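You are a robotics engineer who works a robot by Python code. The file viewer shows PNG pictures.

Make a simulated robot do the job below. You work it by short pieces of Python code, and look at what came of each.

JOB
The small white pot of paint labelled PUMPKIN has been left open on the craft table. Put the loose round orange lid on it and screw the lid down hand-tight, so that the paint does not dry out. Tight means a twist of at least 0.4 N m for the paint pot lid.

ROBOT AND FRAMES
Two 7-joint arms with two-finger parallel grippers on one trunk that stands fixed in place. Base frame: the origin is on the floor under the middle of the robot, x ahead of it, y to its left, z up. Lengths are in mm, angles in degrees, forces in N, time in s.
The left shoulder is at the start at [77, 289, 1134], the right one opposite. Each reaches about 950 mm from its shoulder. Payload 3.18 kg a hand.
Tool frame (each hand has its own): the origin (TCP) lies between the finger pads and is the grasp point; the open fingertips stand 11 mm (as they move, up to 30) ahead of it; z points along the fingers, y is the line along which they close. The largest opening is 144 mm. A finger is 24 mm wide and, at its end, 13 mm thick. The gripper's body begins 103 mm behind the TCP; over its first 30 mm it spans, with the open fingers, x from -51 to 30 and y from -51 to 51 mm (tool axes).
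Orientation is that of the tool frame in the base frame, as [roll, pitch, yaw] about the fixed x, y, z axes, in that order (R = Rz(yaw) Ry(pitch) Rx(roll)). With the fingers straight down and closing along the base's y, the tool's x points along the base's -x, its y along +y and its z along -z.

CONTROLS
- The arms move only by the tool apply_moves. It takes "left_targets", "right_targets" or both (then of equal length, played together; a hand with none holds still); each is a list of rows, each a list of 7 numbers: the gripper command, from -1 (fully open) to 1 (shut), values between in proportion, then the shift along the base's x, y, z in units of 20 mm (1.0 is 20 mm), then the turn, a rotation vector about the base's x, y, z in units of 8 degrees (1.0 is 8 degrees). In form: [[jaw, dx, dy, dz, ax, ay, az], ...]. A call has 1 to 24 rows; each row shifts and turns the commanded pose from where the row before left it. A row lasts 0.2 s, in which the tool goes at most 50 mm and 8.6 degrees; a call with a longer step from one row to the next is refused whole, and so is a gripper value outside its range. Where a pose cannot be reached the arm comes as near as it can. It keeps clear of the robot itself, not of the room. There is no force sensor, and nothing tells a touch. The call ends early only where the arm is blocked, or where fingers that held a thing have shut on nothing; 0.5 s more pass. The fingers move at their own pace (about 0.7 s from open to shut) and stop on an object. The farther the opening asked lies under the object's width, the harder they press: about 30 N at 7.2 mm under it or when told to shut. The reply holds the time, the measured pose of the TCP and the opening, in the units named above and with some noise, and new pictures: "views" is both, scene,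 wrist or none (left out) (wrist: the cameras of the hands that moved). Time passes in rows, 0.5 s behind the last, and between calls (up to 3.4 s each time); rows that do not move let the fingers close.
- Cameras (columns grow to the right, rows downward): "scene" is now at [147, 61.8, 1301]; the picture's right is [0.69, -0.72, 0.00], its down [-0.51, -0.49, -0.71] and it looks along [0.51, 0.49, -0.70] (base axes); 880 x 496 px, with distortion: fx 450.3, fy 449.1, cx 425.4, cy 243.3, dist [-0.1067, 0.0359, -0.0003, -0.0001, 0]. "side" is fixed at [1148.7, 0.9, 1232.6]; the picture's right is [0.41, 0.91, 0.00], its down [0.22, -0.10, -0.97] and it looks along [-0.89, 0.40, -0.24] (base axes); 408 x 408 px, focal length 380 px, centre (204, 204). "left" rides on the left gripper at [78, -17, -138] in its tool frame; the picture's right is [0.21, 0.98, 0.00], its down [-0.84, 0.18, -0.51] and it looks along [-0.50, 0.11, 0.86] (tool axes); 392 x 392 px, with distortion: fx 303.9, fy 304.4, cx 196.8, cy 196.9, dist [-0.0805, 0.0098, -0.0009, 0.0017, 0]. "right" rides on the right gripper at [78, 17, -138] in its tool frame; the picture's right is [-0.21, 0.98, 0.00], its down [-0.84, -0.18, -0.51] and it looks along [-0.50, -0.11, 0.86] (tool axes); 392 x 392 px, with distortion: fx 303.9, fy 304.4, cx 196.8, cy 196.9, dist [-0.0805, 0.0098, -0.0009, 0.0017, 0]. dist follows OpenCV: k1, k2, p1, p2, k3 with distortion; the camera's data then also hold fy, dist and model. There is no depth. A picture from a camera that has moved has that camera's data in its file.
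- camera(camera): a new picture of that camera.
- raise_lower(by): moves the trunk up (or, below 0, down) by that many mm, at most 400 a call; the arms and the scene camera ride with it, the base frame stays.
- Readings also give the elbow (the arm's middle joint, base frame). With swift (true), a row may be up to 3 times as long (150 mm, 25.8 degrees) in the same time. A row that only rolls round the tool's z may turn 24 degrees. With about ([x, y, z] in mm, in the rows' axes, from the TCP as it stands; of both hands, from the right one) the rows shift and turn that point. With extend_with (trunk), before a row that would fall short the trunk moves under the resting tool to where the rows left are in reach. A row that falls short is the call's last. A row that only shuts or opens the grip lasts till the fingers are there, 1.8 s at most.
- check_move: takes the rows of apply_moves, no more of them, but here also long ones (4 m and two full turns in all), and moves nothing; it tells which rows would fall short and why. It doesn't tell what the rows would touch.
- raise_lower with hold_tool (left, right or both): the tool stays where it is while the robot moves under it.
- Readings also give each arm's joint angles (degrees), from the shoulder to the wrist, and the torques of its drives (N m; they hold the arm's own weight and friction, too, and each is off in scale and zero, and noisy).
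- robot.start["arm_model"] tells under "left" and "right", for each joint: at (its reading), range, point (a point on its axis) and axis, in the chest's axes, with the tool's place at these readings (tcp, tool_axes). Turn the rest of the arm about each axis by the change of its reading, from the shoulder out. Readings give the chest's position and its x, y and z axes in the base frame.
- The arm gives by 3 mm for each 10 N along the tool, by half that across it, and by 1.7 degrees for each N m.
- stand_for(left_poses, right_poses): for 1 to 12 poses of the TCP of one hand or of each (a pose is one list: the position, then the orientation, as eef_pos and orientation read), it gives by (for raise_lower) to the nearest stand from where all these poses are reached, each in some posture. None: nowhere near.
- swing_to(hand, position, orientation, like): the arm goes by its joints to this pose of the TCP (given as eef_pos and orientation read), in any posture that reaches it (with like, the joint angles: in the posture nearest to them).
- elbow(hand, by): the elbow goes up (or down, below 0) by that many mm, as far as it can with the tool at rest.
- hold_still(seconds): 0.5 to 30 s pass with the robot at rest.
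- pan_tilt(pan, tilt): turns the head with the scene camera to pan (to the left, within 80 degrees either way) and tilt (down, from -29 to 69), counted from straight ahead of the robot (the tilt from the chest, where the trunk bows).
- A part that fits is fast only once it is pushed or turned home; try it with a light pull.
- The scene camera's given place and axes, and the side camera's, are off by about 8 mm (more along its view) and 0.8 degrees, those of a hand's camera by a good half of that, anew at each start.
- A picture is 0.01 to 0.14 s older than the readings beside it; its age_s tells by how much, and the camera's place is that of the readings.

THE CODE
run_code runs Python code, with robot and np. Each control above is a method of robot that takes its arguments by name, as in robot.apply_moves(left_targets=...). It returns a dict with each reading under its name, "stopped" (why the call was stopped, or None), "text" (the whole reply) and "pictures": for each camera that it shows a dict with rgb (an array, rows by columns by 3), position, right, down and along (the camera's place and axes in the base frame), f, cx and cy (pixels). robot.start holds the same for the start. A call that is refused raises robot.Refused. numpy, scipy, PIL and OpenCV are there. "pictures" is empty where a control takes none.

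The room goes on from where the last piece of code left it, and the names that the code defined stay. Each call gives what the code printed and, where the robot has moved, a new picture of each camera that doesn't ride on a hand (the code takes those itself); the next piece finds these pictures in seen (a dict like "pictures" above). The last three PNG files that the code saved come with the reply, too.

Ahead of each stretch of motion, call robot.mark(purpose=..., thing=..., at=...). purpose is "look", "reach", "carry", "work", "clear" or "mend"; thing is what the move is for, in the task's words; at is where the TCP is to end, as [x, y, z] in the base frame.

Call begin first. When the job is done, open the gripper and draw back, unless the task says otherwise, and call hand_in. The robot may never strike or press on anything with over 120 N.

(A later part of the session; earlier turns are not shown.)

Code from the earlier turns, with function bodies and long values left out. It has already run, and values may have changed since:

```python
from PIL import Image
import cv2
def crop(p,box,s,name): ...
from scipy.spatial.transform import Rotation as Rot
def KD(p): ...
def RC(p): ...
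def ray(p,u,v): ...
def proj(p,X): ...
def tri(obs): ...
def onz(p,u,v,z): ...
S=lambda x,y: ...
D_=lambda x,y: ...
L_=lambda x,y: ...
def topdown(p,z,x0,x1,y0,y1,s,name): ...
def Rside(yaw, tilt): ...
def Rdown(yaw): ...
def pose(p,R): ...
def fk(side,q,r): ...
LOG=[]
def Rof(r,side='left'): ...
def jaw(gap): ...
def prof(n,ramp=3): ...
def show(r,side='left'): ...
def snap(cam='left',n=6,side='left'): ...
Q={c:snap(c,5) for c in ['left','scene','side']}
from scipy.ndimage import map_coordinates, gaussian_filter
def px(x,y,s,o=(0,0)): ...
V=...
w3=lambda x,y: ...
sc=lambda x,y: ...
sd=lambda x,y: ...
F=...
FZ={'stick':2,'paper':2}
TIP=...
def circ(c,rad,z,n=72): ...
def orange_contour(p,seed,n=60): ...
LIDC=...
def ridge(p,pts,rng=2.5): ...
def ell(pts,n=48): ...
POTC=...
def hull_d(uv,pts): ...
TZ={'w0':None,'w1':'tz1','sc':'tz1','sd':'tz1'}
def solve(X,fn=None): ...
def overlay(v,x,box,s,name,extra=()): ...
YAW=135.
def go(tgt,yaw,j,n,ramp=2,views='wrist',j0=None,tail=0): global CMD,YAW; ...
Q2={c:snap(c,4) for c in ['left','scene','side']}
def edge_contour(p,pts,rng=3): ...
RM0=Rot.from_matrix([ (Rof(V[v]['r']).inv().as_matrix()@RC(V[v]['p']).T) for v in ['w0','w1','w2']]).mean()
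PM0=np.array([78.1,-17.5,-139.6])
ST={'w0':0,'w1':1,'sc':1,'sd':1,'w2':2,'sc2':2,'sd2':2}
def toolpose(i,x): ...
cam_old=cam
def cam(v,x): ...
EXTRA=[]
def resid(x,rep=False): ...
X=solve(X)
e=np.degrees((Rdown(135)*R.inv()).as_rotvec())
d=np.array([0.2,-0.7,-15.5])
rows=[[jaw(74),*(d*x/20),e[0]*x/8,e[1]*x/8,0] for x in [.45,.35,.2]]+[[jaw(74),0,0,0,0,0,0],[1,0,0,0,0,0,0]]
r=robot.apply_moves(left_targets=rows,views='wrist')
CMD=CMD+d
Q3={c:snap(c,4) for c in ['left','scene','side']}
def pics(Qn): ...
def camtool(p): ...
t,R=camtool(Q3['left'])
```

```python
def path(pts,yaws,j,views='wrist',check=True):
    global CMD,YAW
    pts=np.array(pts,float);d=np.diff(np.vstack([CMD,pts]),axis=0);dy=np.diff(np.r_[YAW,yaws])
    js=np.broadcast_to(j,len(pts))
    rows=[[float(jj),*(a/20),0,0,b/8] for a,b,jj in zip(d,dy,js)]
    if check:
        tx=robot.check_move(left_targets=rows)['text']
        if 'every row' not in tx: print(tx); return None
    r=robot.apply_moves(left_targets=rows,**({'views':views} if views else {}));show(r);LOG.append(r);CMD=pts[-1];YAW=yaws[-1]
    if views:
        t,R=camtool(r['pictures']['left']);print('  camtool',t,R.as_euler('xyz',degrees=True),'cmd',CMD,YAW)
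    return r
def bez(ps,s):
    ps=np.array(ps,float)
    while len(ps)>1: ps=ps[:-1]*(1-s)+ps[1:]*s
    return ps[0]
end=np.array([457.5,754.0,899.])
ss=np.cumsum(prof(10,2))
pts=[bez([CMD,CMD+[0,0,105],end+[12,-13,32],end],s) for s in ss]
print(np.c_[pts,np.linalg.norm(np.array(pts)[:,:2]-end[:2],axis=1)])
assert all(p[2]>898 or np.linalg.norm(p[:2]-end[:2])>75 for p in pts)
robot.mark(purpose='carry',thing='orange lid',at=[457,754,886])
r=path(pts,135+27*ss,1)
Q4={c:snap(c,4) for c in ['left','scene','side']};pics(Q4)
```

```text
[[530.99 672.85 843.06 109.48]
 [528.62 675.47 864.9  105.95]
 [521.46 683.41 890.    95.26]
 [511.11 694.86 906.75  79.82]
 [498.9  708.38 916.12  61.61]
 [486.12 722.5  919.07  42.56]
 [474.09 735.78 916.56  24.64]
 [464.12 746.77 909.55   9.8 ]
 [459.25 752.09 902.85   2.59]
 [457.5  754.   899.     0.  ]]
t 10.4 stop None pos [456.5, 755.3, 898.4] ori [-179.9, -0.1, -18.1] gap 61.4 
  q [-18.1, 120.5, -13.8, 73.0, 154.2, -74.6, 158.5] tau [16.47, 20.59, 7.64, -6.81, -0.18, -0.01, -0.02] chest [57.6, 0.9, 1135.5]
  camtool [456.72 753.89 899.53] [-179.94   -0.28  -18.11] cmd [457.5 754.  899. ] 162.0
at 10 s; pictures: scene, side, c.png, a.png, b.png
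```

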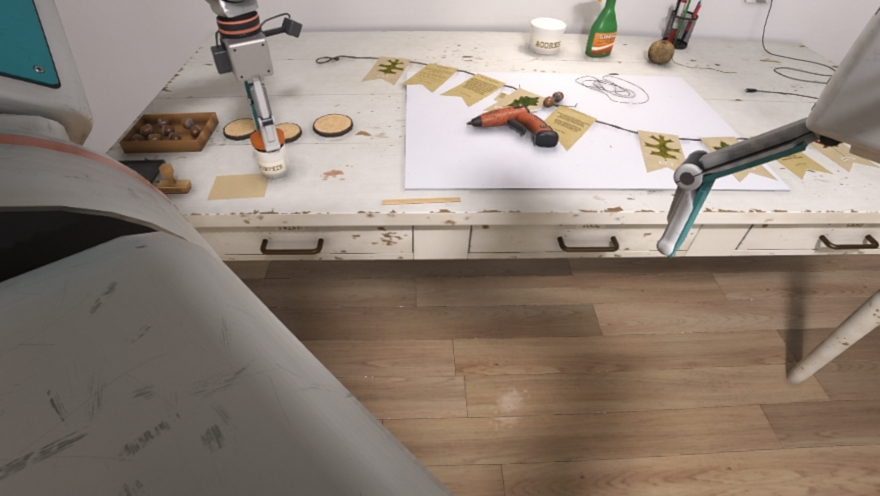

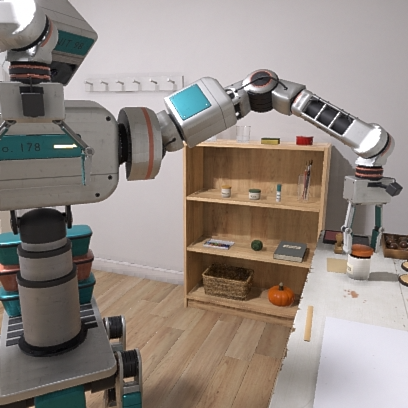

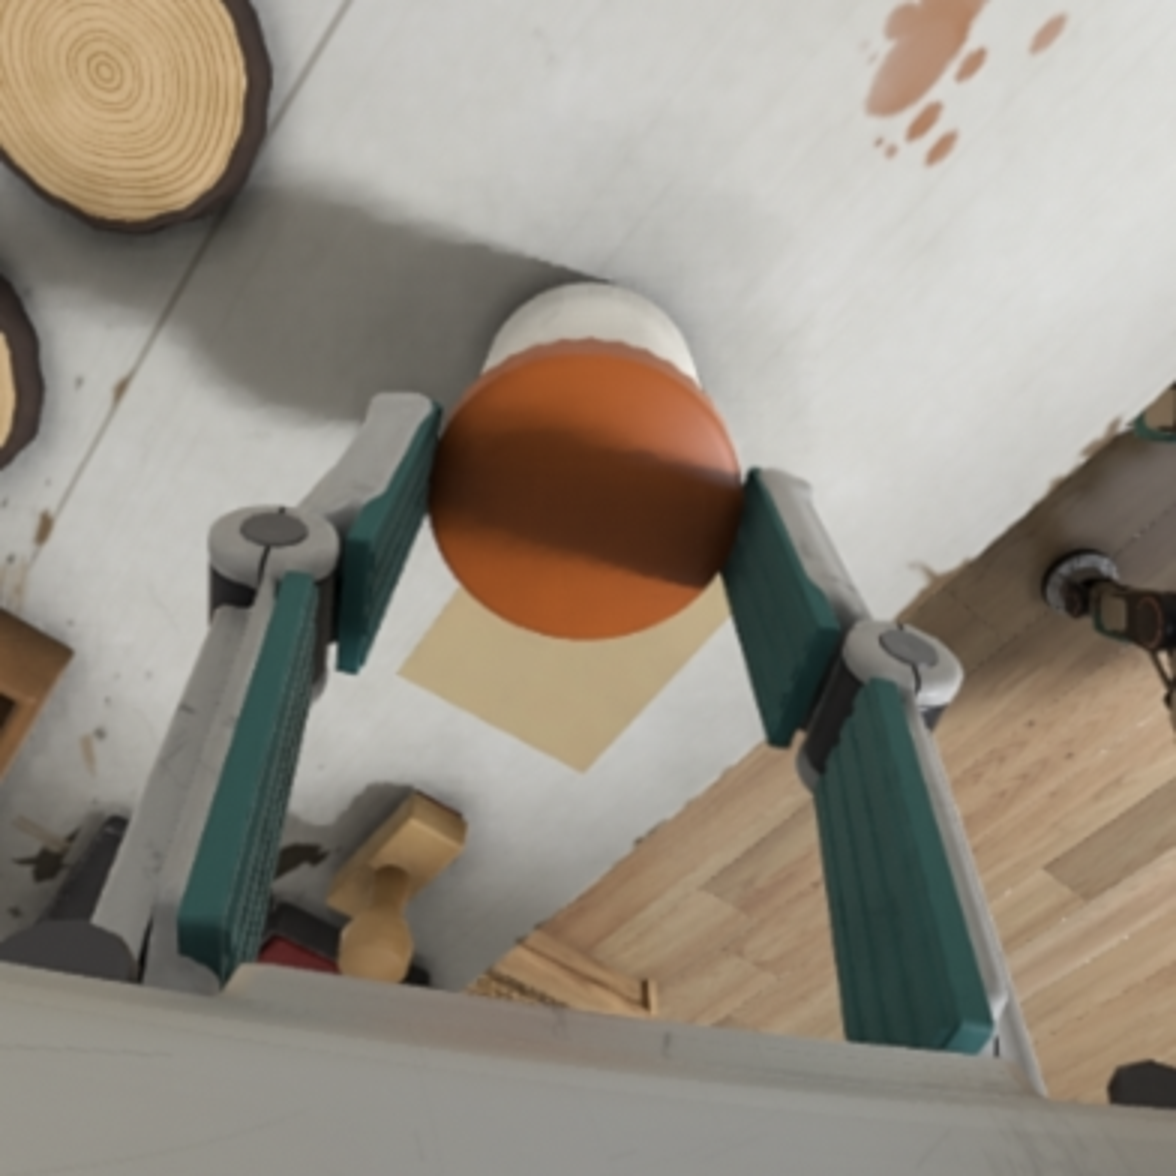

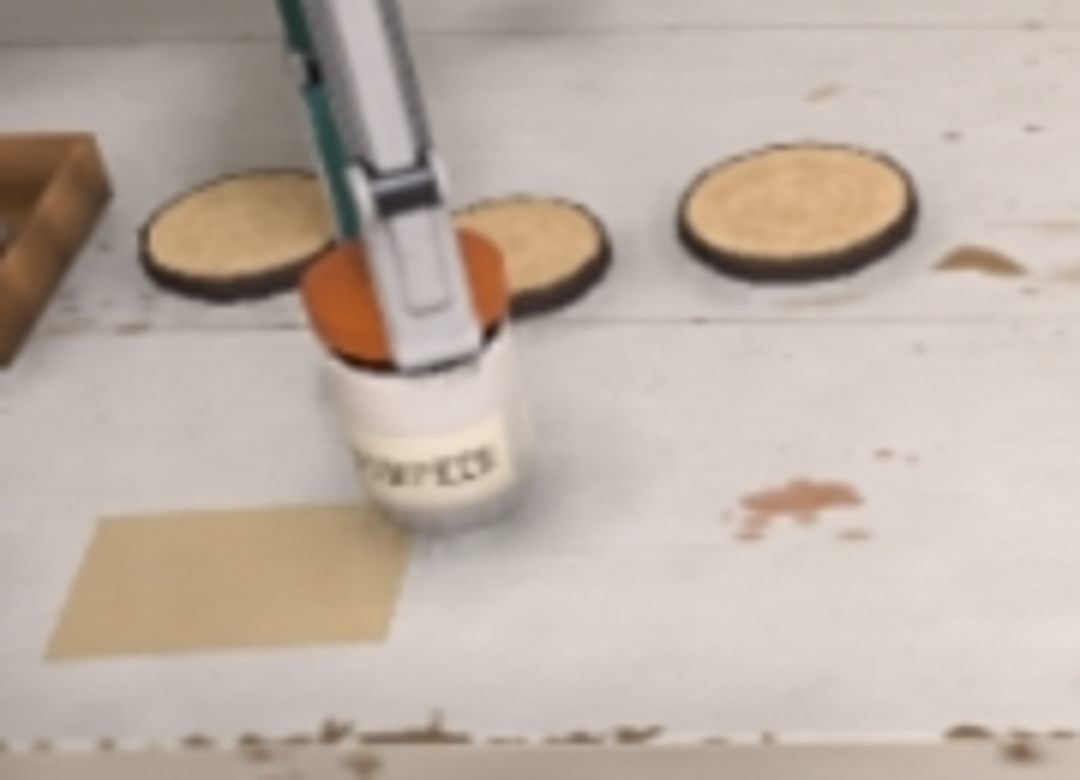

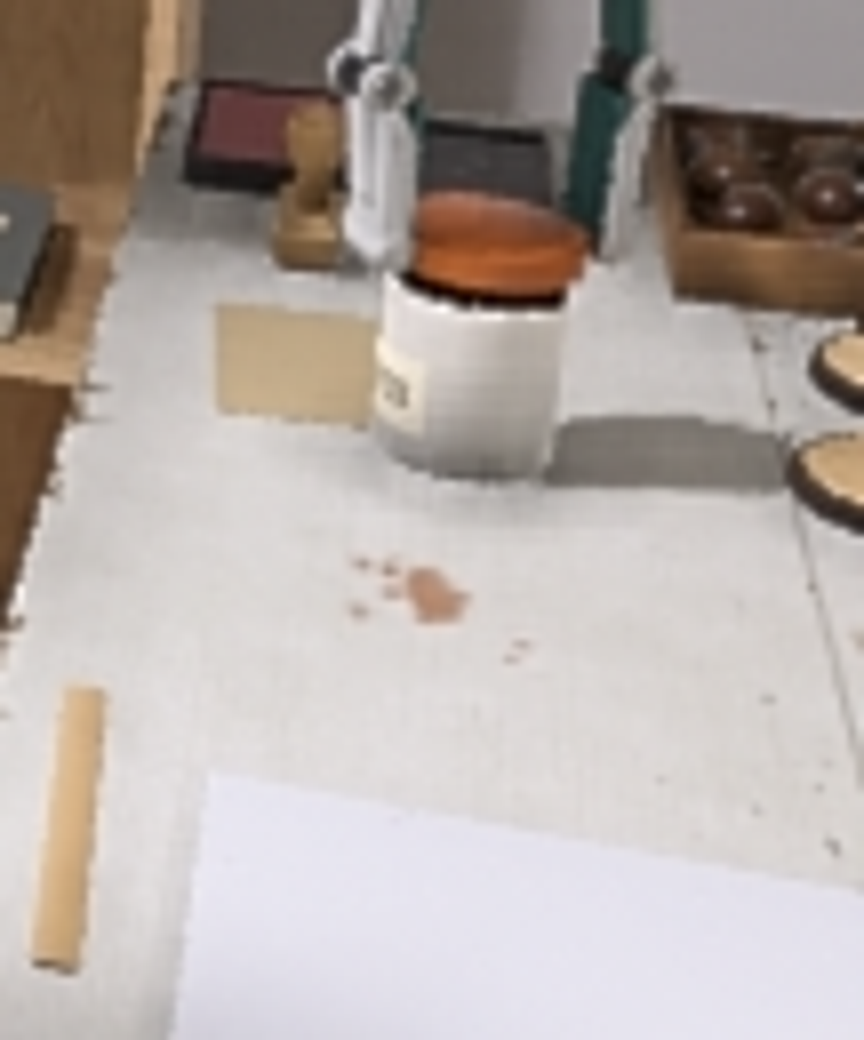

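```python
V['w3']=dict(p=Q3['left'],r=LOG[2],k='w');V['w4']=dict(p=Q4['left'],r=LOG[3],k='w');ST['w3']=3;ST['w4']=4
V['sc4']=dict(p=Q4['scene'],r=LOG[3],k='sc');V['sd4']=dict(p=Q4['side'],r=LOG[3],k='sd');ST['sc4']=ST['sd4']=4
X['T3']=np.zeros(6);X['T4']=np.zeros(6)
F['A']['w3']=w3(760,910);F['s1']['w3']=w3(532,293);F['s2']['w3']=w3(168,238)
F['B']['w4']=w3(583,773);F['C']['w4']=w3(397,674)
c=edge_contour(Q4['left'],ell([w3(*q) for q in [(430,495),(470,390),(585,339),(700,390),(742,495),(690,600),(585,639),(480,603)]],60),2)
LH=c[np.abs(c[:,0]-c[:,0].mean())<46]
X['lh']=np.array([0,0,30.])
def lidpts(x,i=4):
    t,Rt=toolpose(i,x);l=x['lid'];h=x['lh']
    return t+Rt.apply(np.r_[circ(h,l[2],h[2]),circ(h,l[2],h[2]-l[3])])
def ex(x,C,R):
    R['lh']=np.r_[hull_d(proj(C['w4'],lidpts(x)),LH),x['lh'][1]/.3,(toolpose(3,x)[0][2]-x['lh'][2]-x['zt'])/.5]
EXTRA[:]=[ex]
X=solve(X)
lp=lidpts(X);print('lid bottom centre',lp[:72].mean(0),'pot',X['pot'],X['zt']+X['pot'][3],toolpose(4,X)[0])
overlay('w4',X,(110,70,280,230),6,'c.png',[lp]);overlay('sc4',X,(240,110,310,190),12,'a.png',[lp]);overlay('sd4',X,(330,230,390,290),14,'b.png',[lp])
```

```text
{'pri': 0.63, 'T0': 0.5, 'T1': 0.6, 'T2': 0.79, 'T3': 0.74, 'T4': 0.66, 'A': 0.58, 'B': 0.33, 'C': 0.57, 'stick': 0.45, 's1': 0.38, 's2': 0.66, 'chip': 0.47, 'paper': 0.19, 'tipw0': 0.39, 'tipw1': 0.56, 'tipsc': 0.11, 'tipsd': 0.45, 'tipw2': 0.49, 'tipsc2': 0.07, 'tipsd2': 0.27, 'lidw1': 0.53, 'lidsc': 0.31, 'lidsd': 0.48, 'lidw2': 0.48, 'potw1': 0.15, 'potsc': 0.42, 'potsd': 0.39, 'lh': 0.6}
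w [-3.54  1.77  2.6  -0.52  0.25 -0.19] +- [0.64 0.47 1.26 0.14 0.14 0.13]
sc [ 1.9   2.9  -3.43 -0.09 -0.17  0.22] +- [4.28 3.99 3.52 0.25 0.28 0.17]
sd [-2.1   3.92 -0.94 -0.1   0.24  0.29] +- [4.18 4.63 4.28 0.25 0.22 0.33]
zt [799.05] +- [1.4]
lid [530.2  672.5   30.43   9.13] +- [0.47 0.44 0.18 0.51]
pot [456.3  753.92  26.22  59.52] +- [0.65 0.65 0.18 0.55]
hw [11.63] +- [0.18]
tz1 [26.26] +- [1.23]
dg [0.73] +- [0.62]
tz2 [27.97] +- [1.24]
T0 [ 0.38  0.15  0.19  0.    0.03 -0.06] +- [0.53 0.46 0.55 0.06 0.06 0.07]
T1 [-0.36  0.25 -0.46 -0.01  0.08  0.04] +- [0.43 0.42 0.42 0.05 0.06 0.05]
T2 [ 1.11  1.02 -0.6   0.04 -0.03  0.04] +- [0.4  0.39 0.43 0.06 0.07 0.06]
tz0 [10.79] +- [1.]
pm [ 0.01  0.45 -0.44] +- [0.39 0.42 0.39]
T3 [ 0.97  0.7  -0.1   0.08  0.05  0.07] +- [0.42 0.4  0.44 0.07 0.06 0.08]
T4 [ 0.39 -0.73  0.6  -0.06 -0.14 -0.01] +- [0.45 0.55 0.52 0.07 0.06 0.06]
lh [-0.67 -0.09 30.97] +- [0.45 0.21 1.4 ]
lid bottom centre [456.42 754.87 868.03] pot [456.3  753.92  26.22  59.52] [858.57] [456.89 754.57 899.  ]
at 10 s; pictures: c.png, a.png, b.png
```

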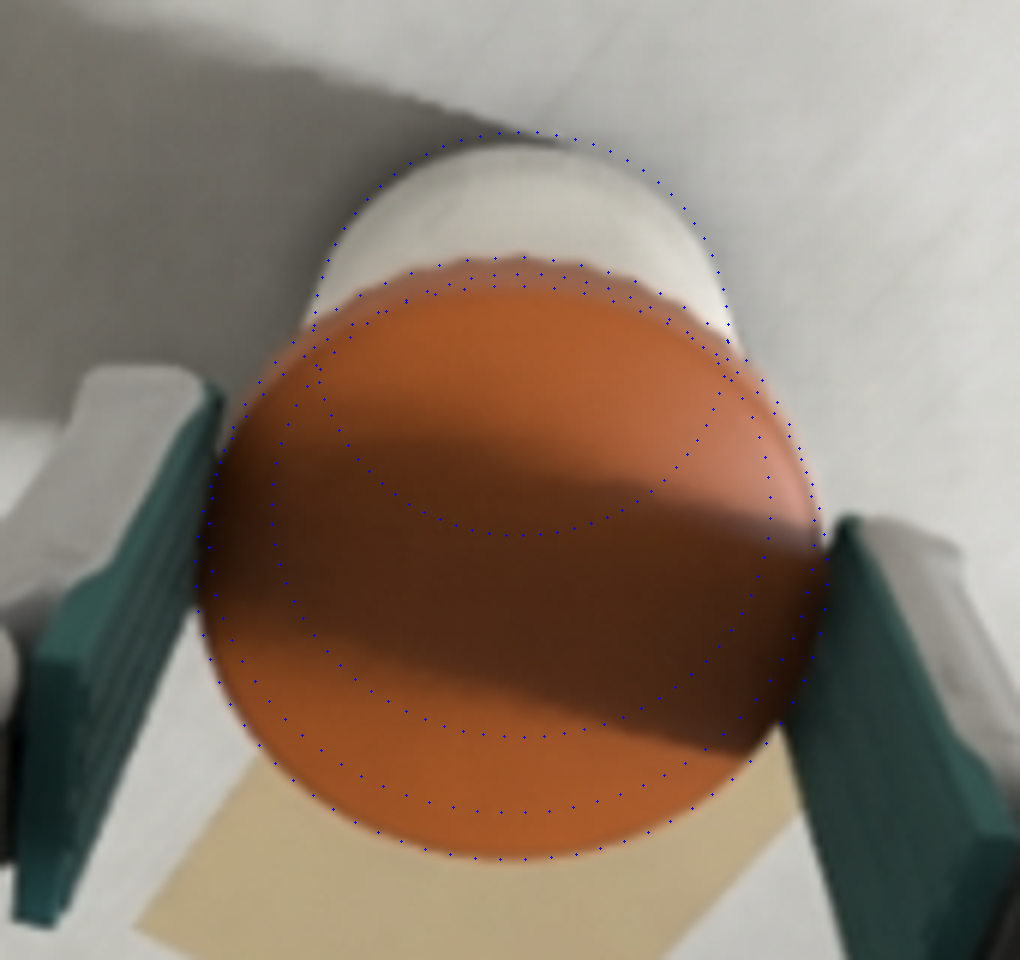

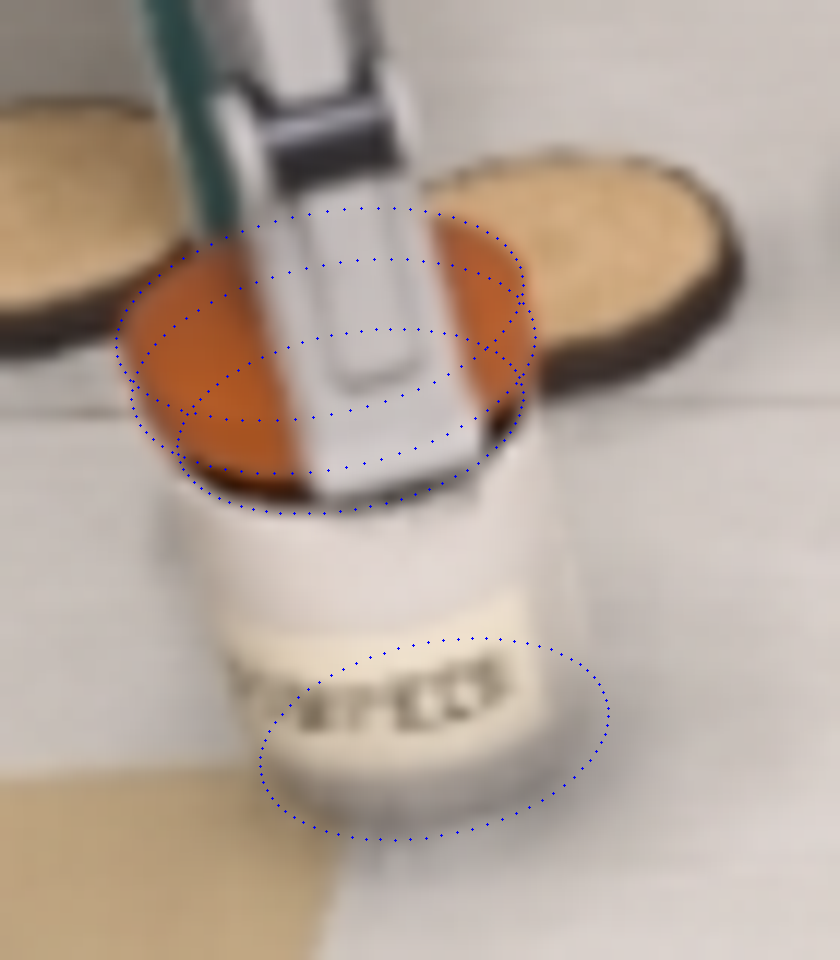

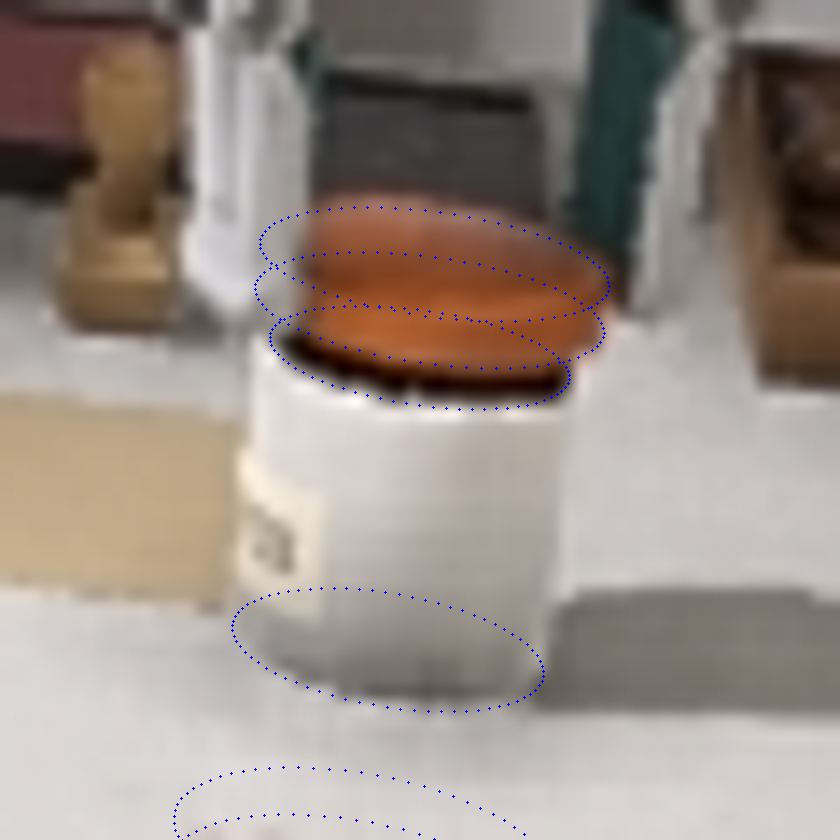

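```python
end=CMD+[-0.1,-0.9,-15]
r=path([CMD+[-.1,-.7,-5.5],CMD+[-.1,-.9,-10],CMD+[-.1,-.9,-13],end],[YAW]*4,1)
def wrench(r,ref):
    t,R,pts,axs=fk('left',r['left_joint angles'],r)
    J=np.c_[np.cross(axs,t+R[:,2]*27-pts)/1000,axs]
    dt=np.array(r['left_joint torques'])-ref['left_joint torques']
    w=1/np.array([.5,.5,.25,.25,.06,.06,.04])
    f=np.linalg.lstsq(np.r_[J*w[:,None],np.diag([0,0,0,3,3,0])],np.r_[dt*w,np.zeros(6)],rcond=None)[0]
    print('  wrench on world',f,'dtau',dt,'fk',t)
wrench(r,LOG[3])
def pics2(Qn):
    crop(Qn['left'],(60,40,330,280),4,'c.png')
    a=Image.fromarray(Qn['scene']['rgb']).crop((235,115,305,190)).resize((700,750),Image.BICUBIC)
    b=Image.fromarray(Qn['side']['rgb']).crop((335,238,385,288)).resize((750,750),Image.BICUBIC)
    Image.fromarray(np.hstack([a,b])).save('a.png')
def look():
    q={c:snap(c,4) for c in ['left','scene','side']};pics2(q);QS.append(q);return q
QS=[];Q5=look()
```

```text
t 11.3 stop None pos [456.6, 753.8, 886.8] ori [-179.7, 0.0, -18.2] gap 61.4 
  q [-19.7, 119.9, -13.2, 73.5, 153.0, -72.8, 158.4] tau [14.92, 18.91, 7.04, -5.99, -0.03, 0.14, -0.05] chest [57.3, 0.5, 1135.7]
  camtool [456.64 752.22 885.66] [-179.68   -0.01  -18.2 ] cmd [457.4 753.1 884. ] 162.0
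  wrench on world [ 0.67  0.07 -4.19 -0.12 -0.01 -0.03] dtau [-1.55 -1.68 -0.6   0.82  0.15  0.15 -0.03] fk [456.3  753.66 885.26]
at 11 s; pictures: scene, side, c.png, a.png
```

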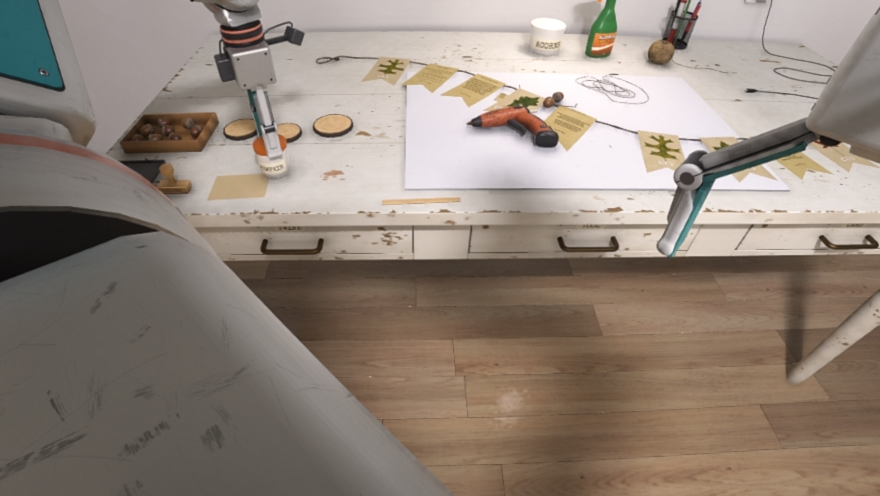

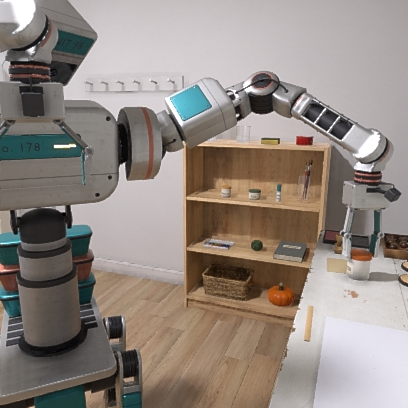

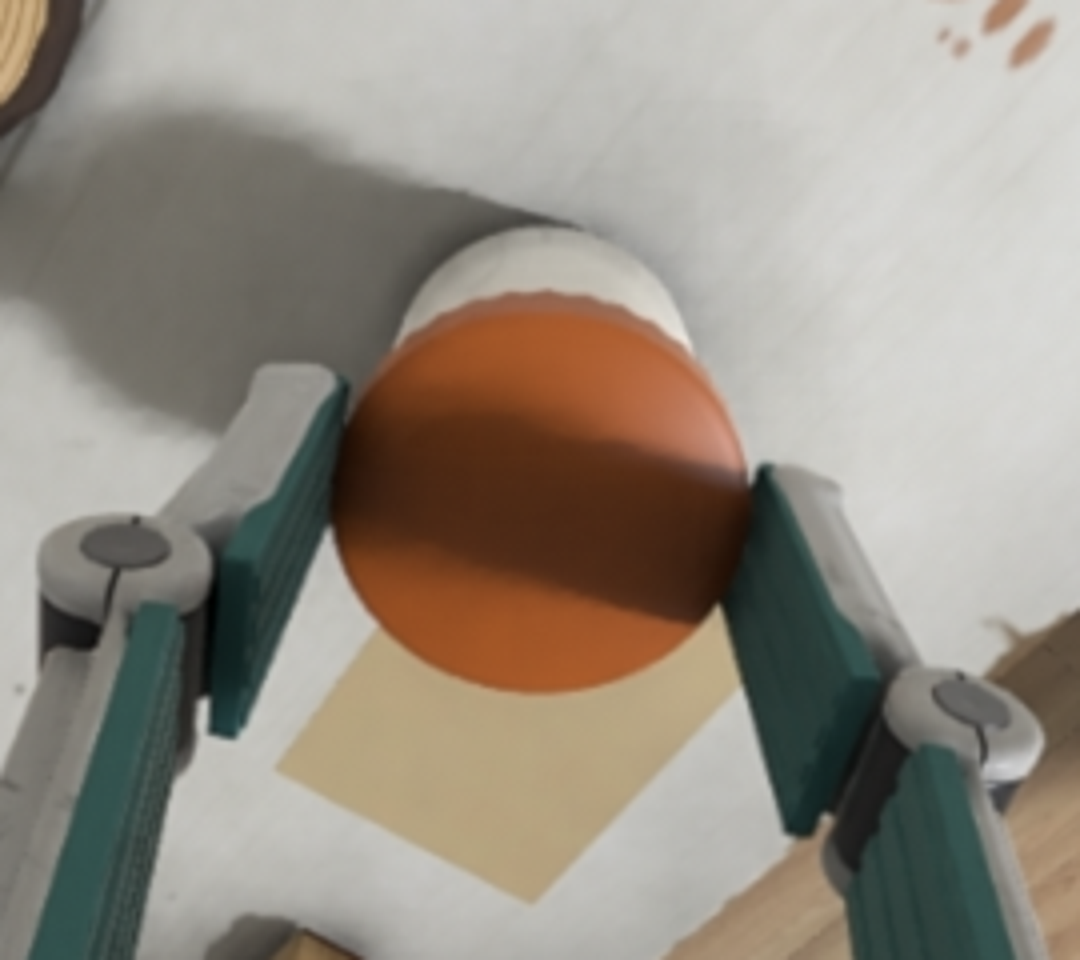

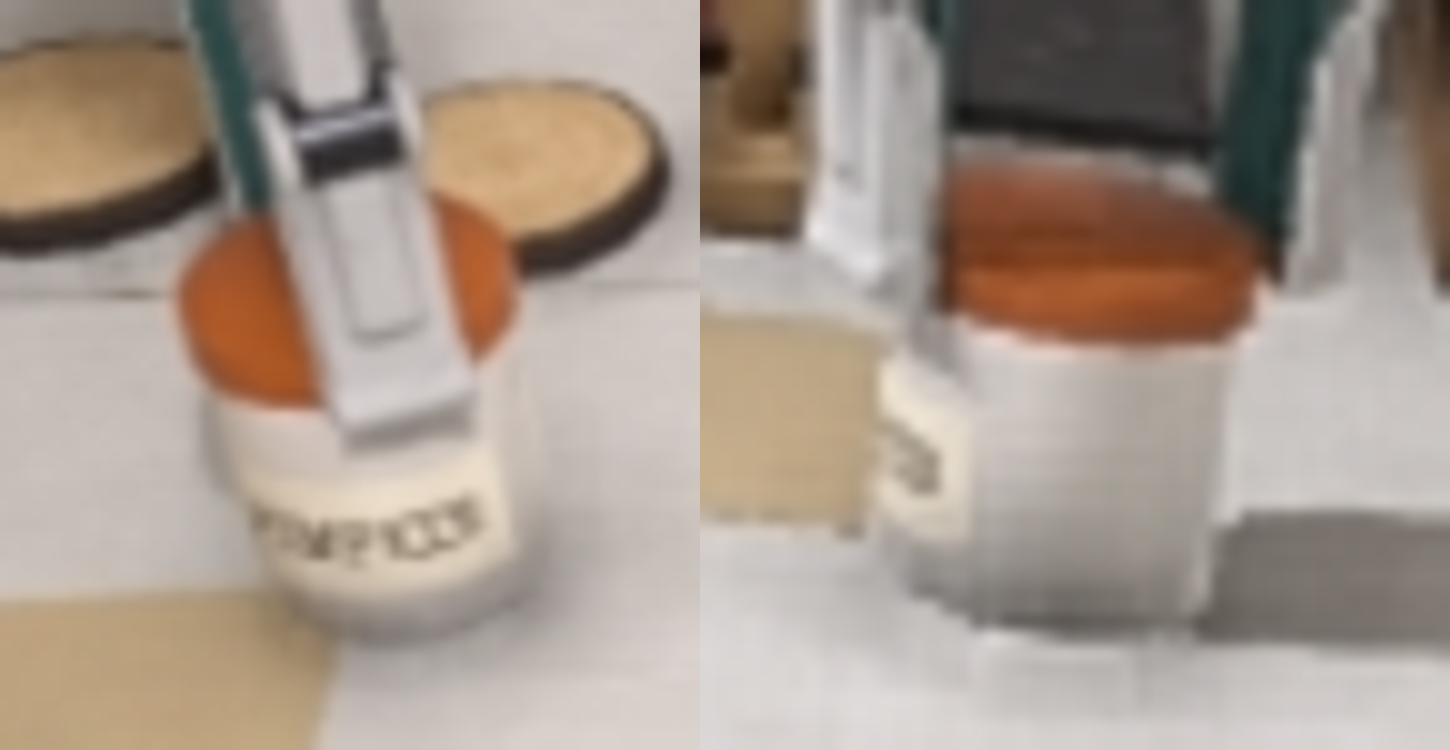

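```python
robot.mark(purpose='work',thing='orange lid',at=[457,753,883])
def screw(deg,dz,n,ramp=1,nz=3):
    ss=np.cumsum(prof(n,ramp)); zz=np.minimum(np.arange(1,n+1)/nz,1)
    r=path([CMD+[0,0,dz*z] for z in zz],YAW-deg*ss,1); wrench(r,LOG[3]); return r
# three short rows take up the pressure, then pure rolls
zz=[-1.5,-3,-4]+[-4]*5; yy=np.cumsum([4,8,8,14,18,18,14,6])
r=path([CMD+[0,0,z] for z in zz],YAW-yy,1);wrench(r,LOG[3]);look();
```

```text
t 13.4 stop None pos [457.1, 751.0, 886.3] ori [179.9, -0.4, -107.7] gap 61.4 
  q [-18.5, 106.2, 5.5, 72.7, 137.6, -89.3, 82.8] tau [12.08, 17.65, 7.54, -2.52, -0.5, 0.15, -0.08] chest [57.4, -1.5, 1136.8]
  camtool [457.17 752.25 884.67] [ 179.96   -0.37 -107.8 ] cmd [457.4 753.1 880. ] 72.0
  wrench on world [ 4.56 -6.54 -9.15  2.1   0.91 -0.12] dtau [-4.39 -2.94 -0.1   4.29 -0.32  0.16 -0.06] fk [457.77 750.49 886.45]
at 13 s; pictures: scene, side, c.png, a.png
```

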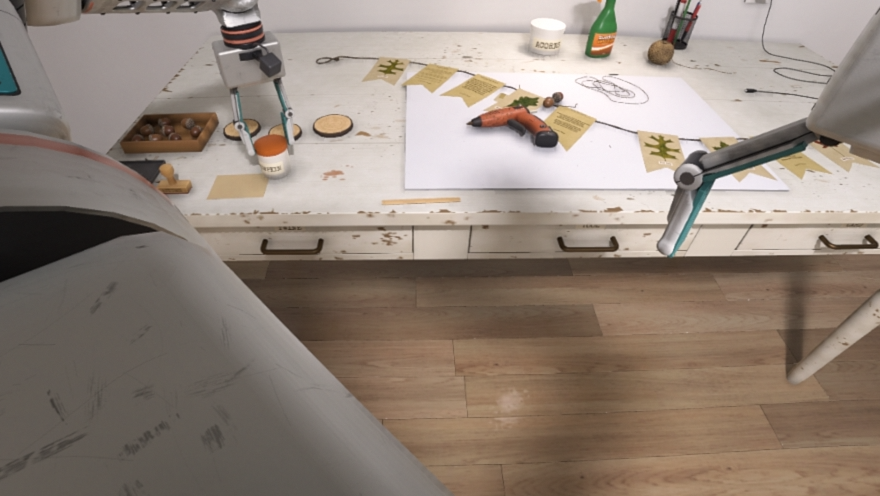

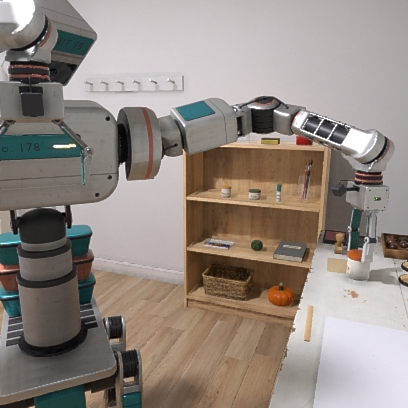

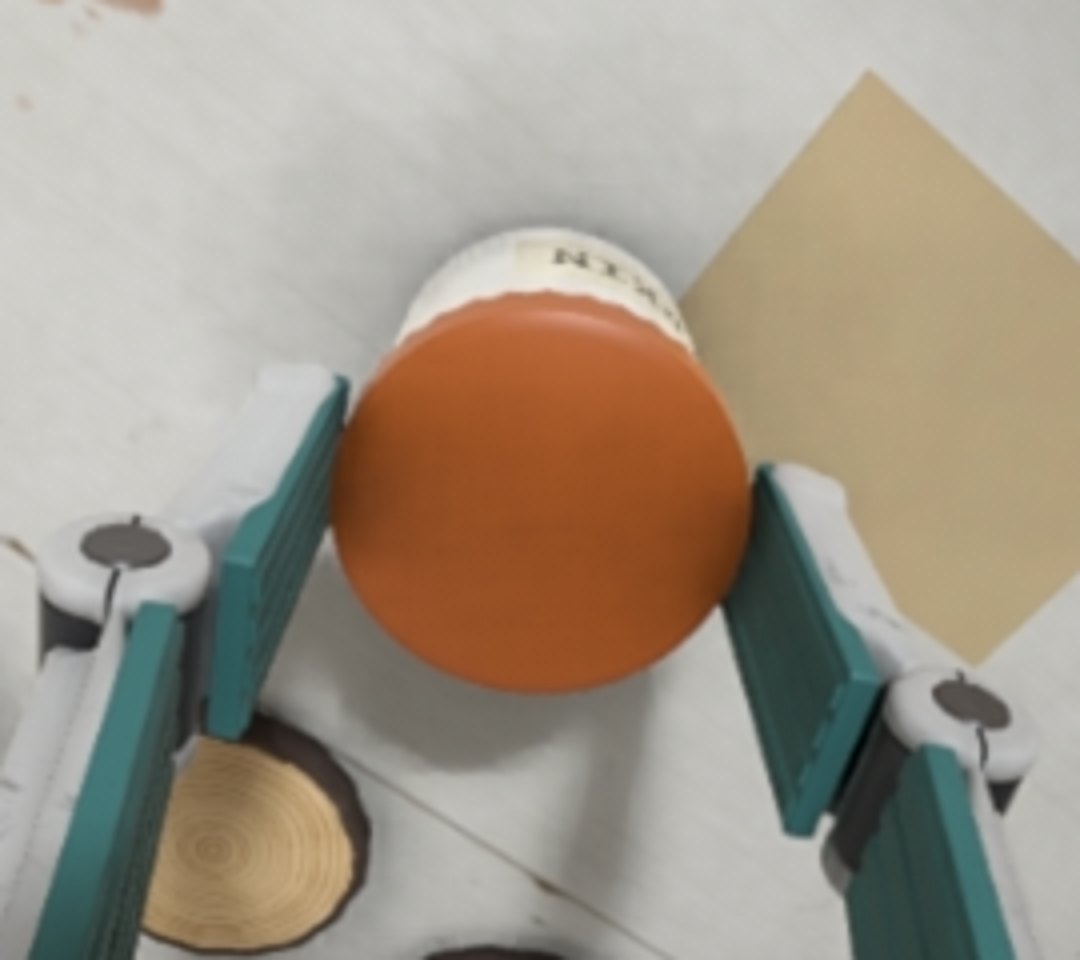

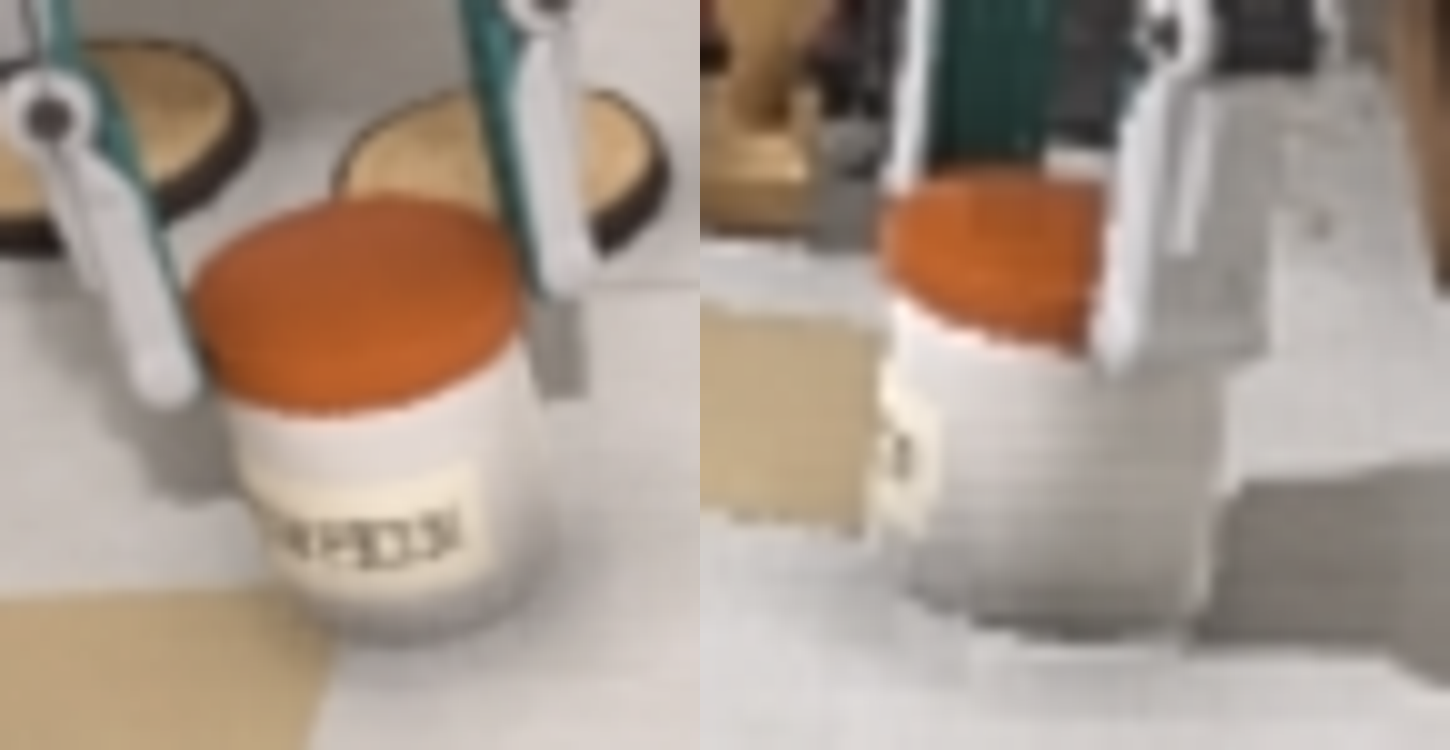

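```python
def ccam(p,k):
    if k!='w':
        V['tmp']=dict(p=p,k=k);c=cam_old('tmp',X);V.pop('tmp');return c
    t,R=camtool(p);p=dict(p);o=X['w']
    p['position']=t+R.apply(PM0+o[:3]);p['right'],p['down'],p['along']=(R*RM0*Rot.from_rotvec(np.radians(o[3:]))).as_matrix().T
    return p
def unwrap(p,c,a0=140,a1=340,zb=None):
    zb=X['zt'][0] if zb is None else zb
    a=np.radians(np.arange(a0,a1,.25));z=np.arange(62,0,-.5)+zb
    Z,A=np.meshgrid(z,a,indexing='ij')
    uv=proj(p,np.stack([c[0]+28*np.cos(A).ravel(),c[1]+28*np.sin(A).ravel(),Z.ravel()],1)).reshape(*Z.shape,2).astype(np.float32)
    im=cv2.remap(p['rgb'],uv[...,0],uv[...,1],cv2.INTER_CUBIC).copy()
    for d in range(a0,a1,10):
        x=(d-a0)*4;cv2.line(im,(x,im.shape[0]-10),(x,im.shape[0]),(0,0,255),1);cv2.putText(im,str(d),(x+1,im.shape[0]-2),0,.33,(0,0,255))
    return im
def strips(qs):
    rows=[]
    for q in qs:
        t,R=camtool(q['left']);c=t+R.apply(X['lh'])
        rows.append(np.hstack([unwrap(ccam(q['scene'],'sc'),c,170,310),unwrap(ccam(q['side'],'sd'),c,230,310),unwrap(ccam(q['left'],'w'),c,130,300)]))
    Image.fromarray(np.vstack(rows)).save('b.png')
strips(QS)
for l in LOG: print(l['left_joint torques'])
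```

```text
[21.98, 16.01, 7.34, -6.22, -0.2, 0.05, -0.02]
[22.37, 14.16, 7.56, -6.27, -0.2, 0.03, -0.04]
[22.94, 14.07, 7.15, -5.74, -0.12, 0.0, 0.05]
[16.47, 20.59, 7.64, -6.81, -0.18, -0.01, -0.02]
[14.92, 18.91, 7.04, -5.99, -0.03, 0.14, -0.05]
[12.08, 17.65, 7.54, -2.52, -0.5, 0.15, -0.08]
at 13 s; pictures: b.png
```

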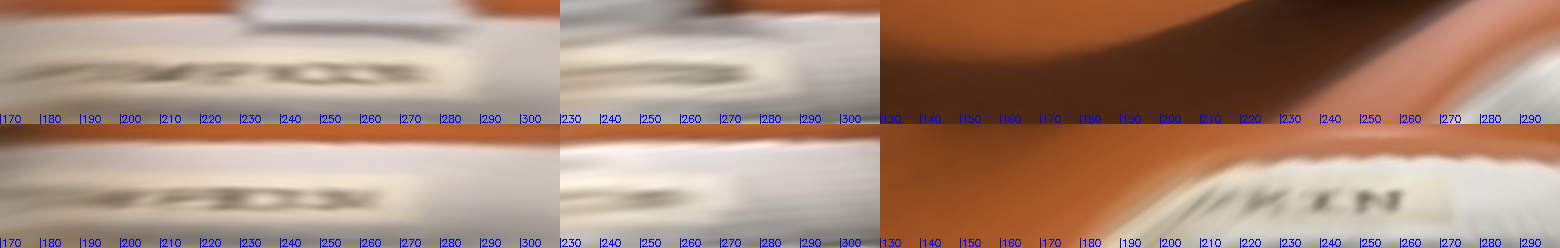

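```python
zz=[-2.5,-4.5]+[-4.5]*6; yy=np.cumsum([0,3,10,16,16,16,14,7])
r=path([CMD+[0,0,z] for z in zz],YAW-yy,1);look();strips(QS)
```

```text
t 15.5 stop None pos [457.5, 752.7, 885.7] ori [-179.9, -0.4, 170.7] gap 61.4 
  q [-24.5, 101.0, 19.0, 72.5, 132.2, -96.4, 6.0] tau [7.51, 14.85, 6.47, -0.47, 0.04, 0.49, -0.07] chest [56.6, -0.6, 1135.9]
  camtool [457.88 752.64 884.34] [179.94  -0.33 170.53] cmd [457.4 753.1 875.5] -10.0
at 15 s; pictures: scene, side, c.png, a.png, b.png
```

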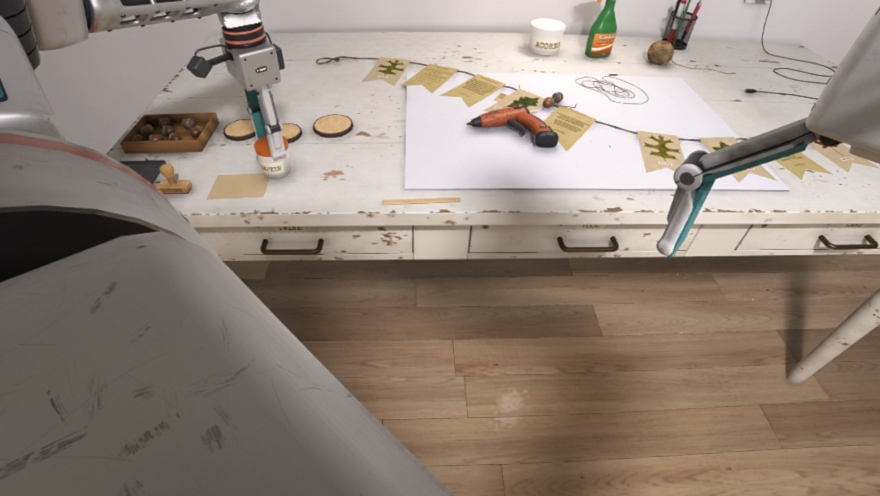

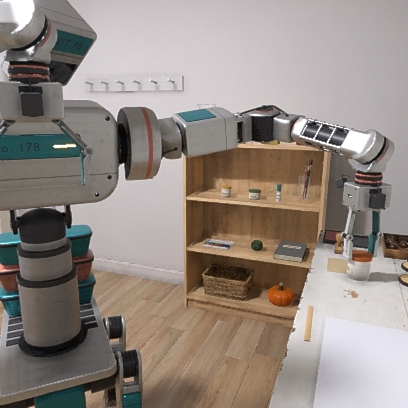

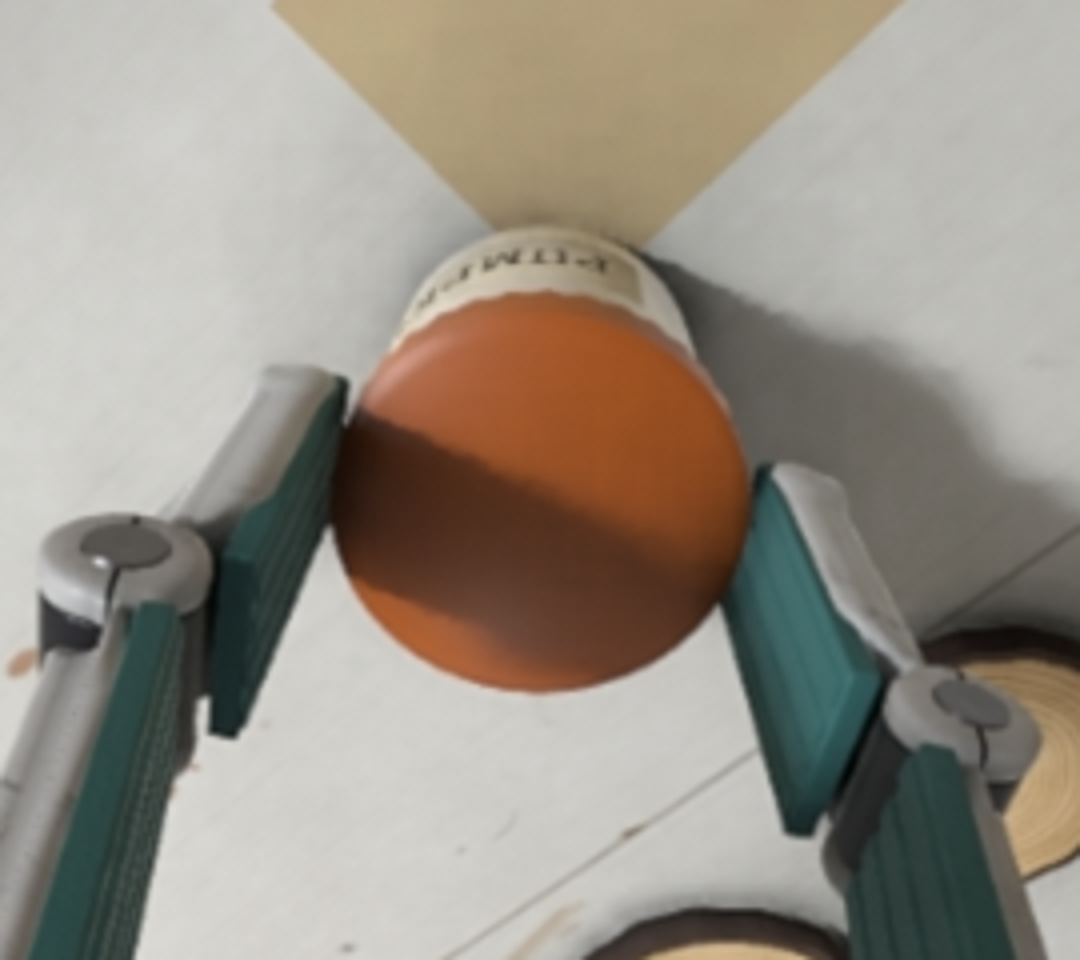

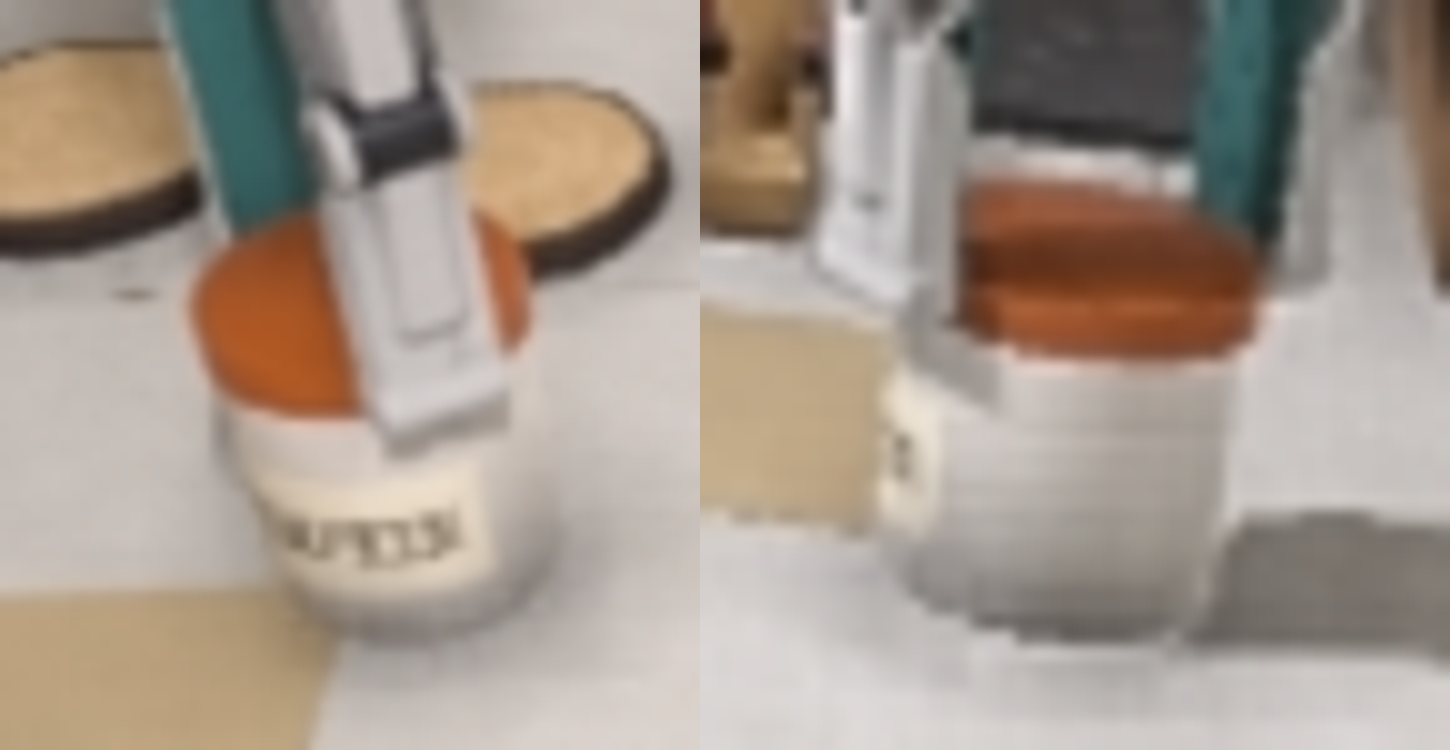

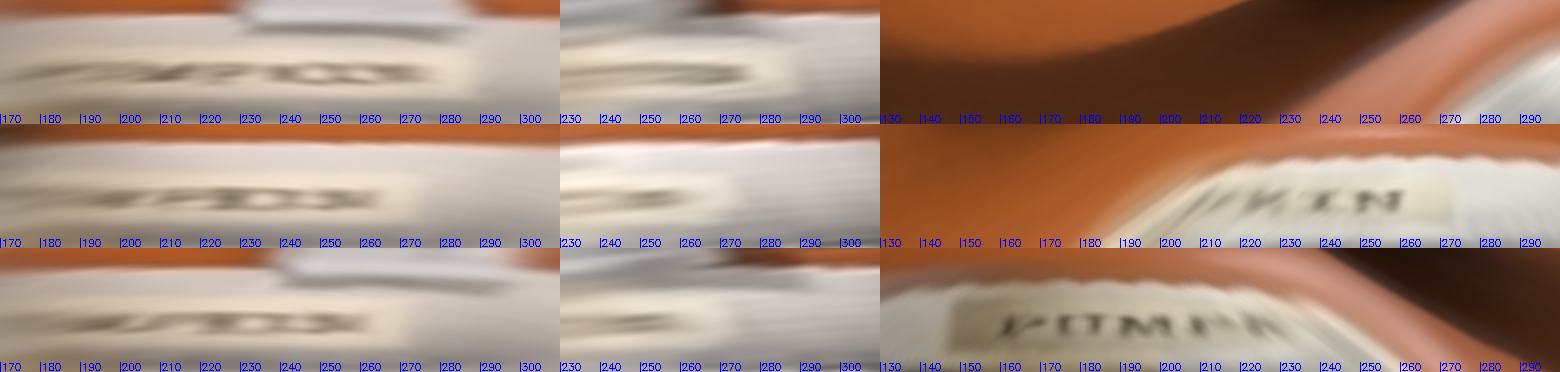

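```python
zz=[-2.5]*6; yy=np.cumsum([5,14,16,16,14,7])
r=path([CMD+[0,0,z] for z in zz],YAW-yy,1);look();strips(QS)
```

```text
t 17.2 stop None pos [458.2, 752.1, 884.1] ori [-179.7, -0.4, 98.1] gap 61.4 
  q [-29.0, 99.3, 26.0, 72.7, 130.3, -98.9, -64.6] tau [4.99, 12.68, 3.77, -0.03, 0.22, 0.17, -0.08] chest [56.6, -0.8, 1135.9]
  camtool [459.23 751.62 884.26] [-179.72   -0.46   98.16] cmd [457.4 753.1 873. ] -82.0
at 17 s; pictures: scene, side, c.png, a.png, b.png
```

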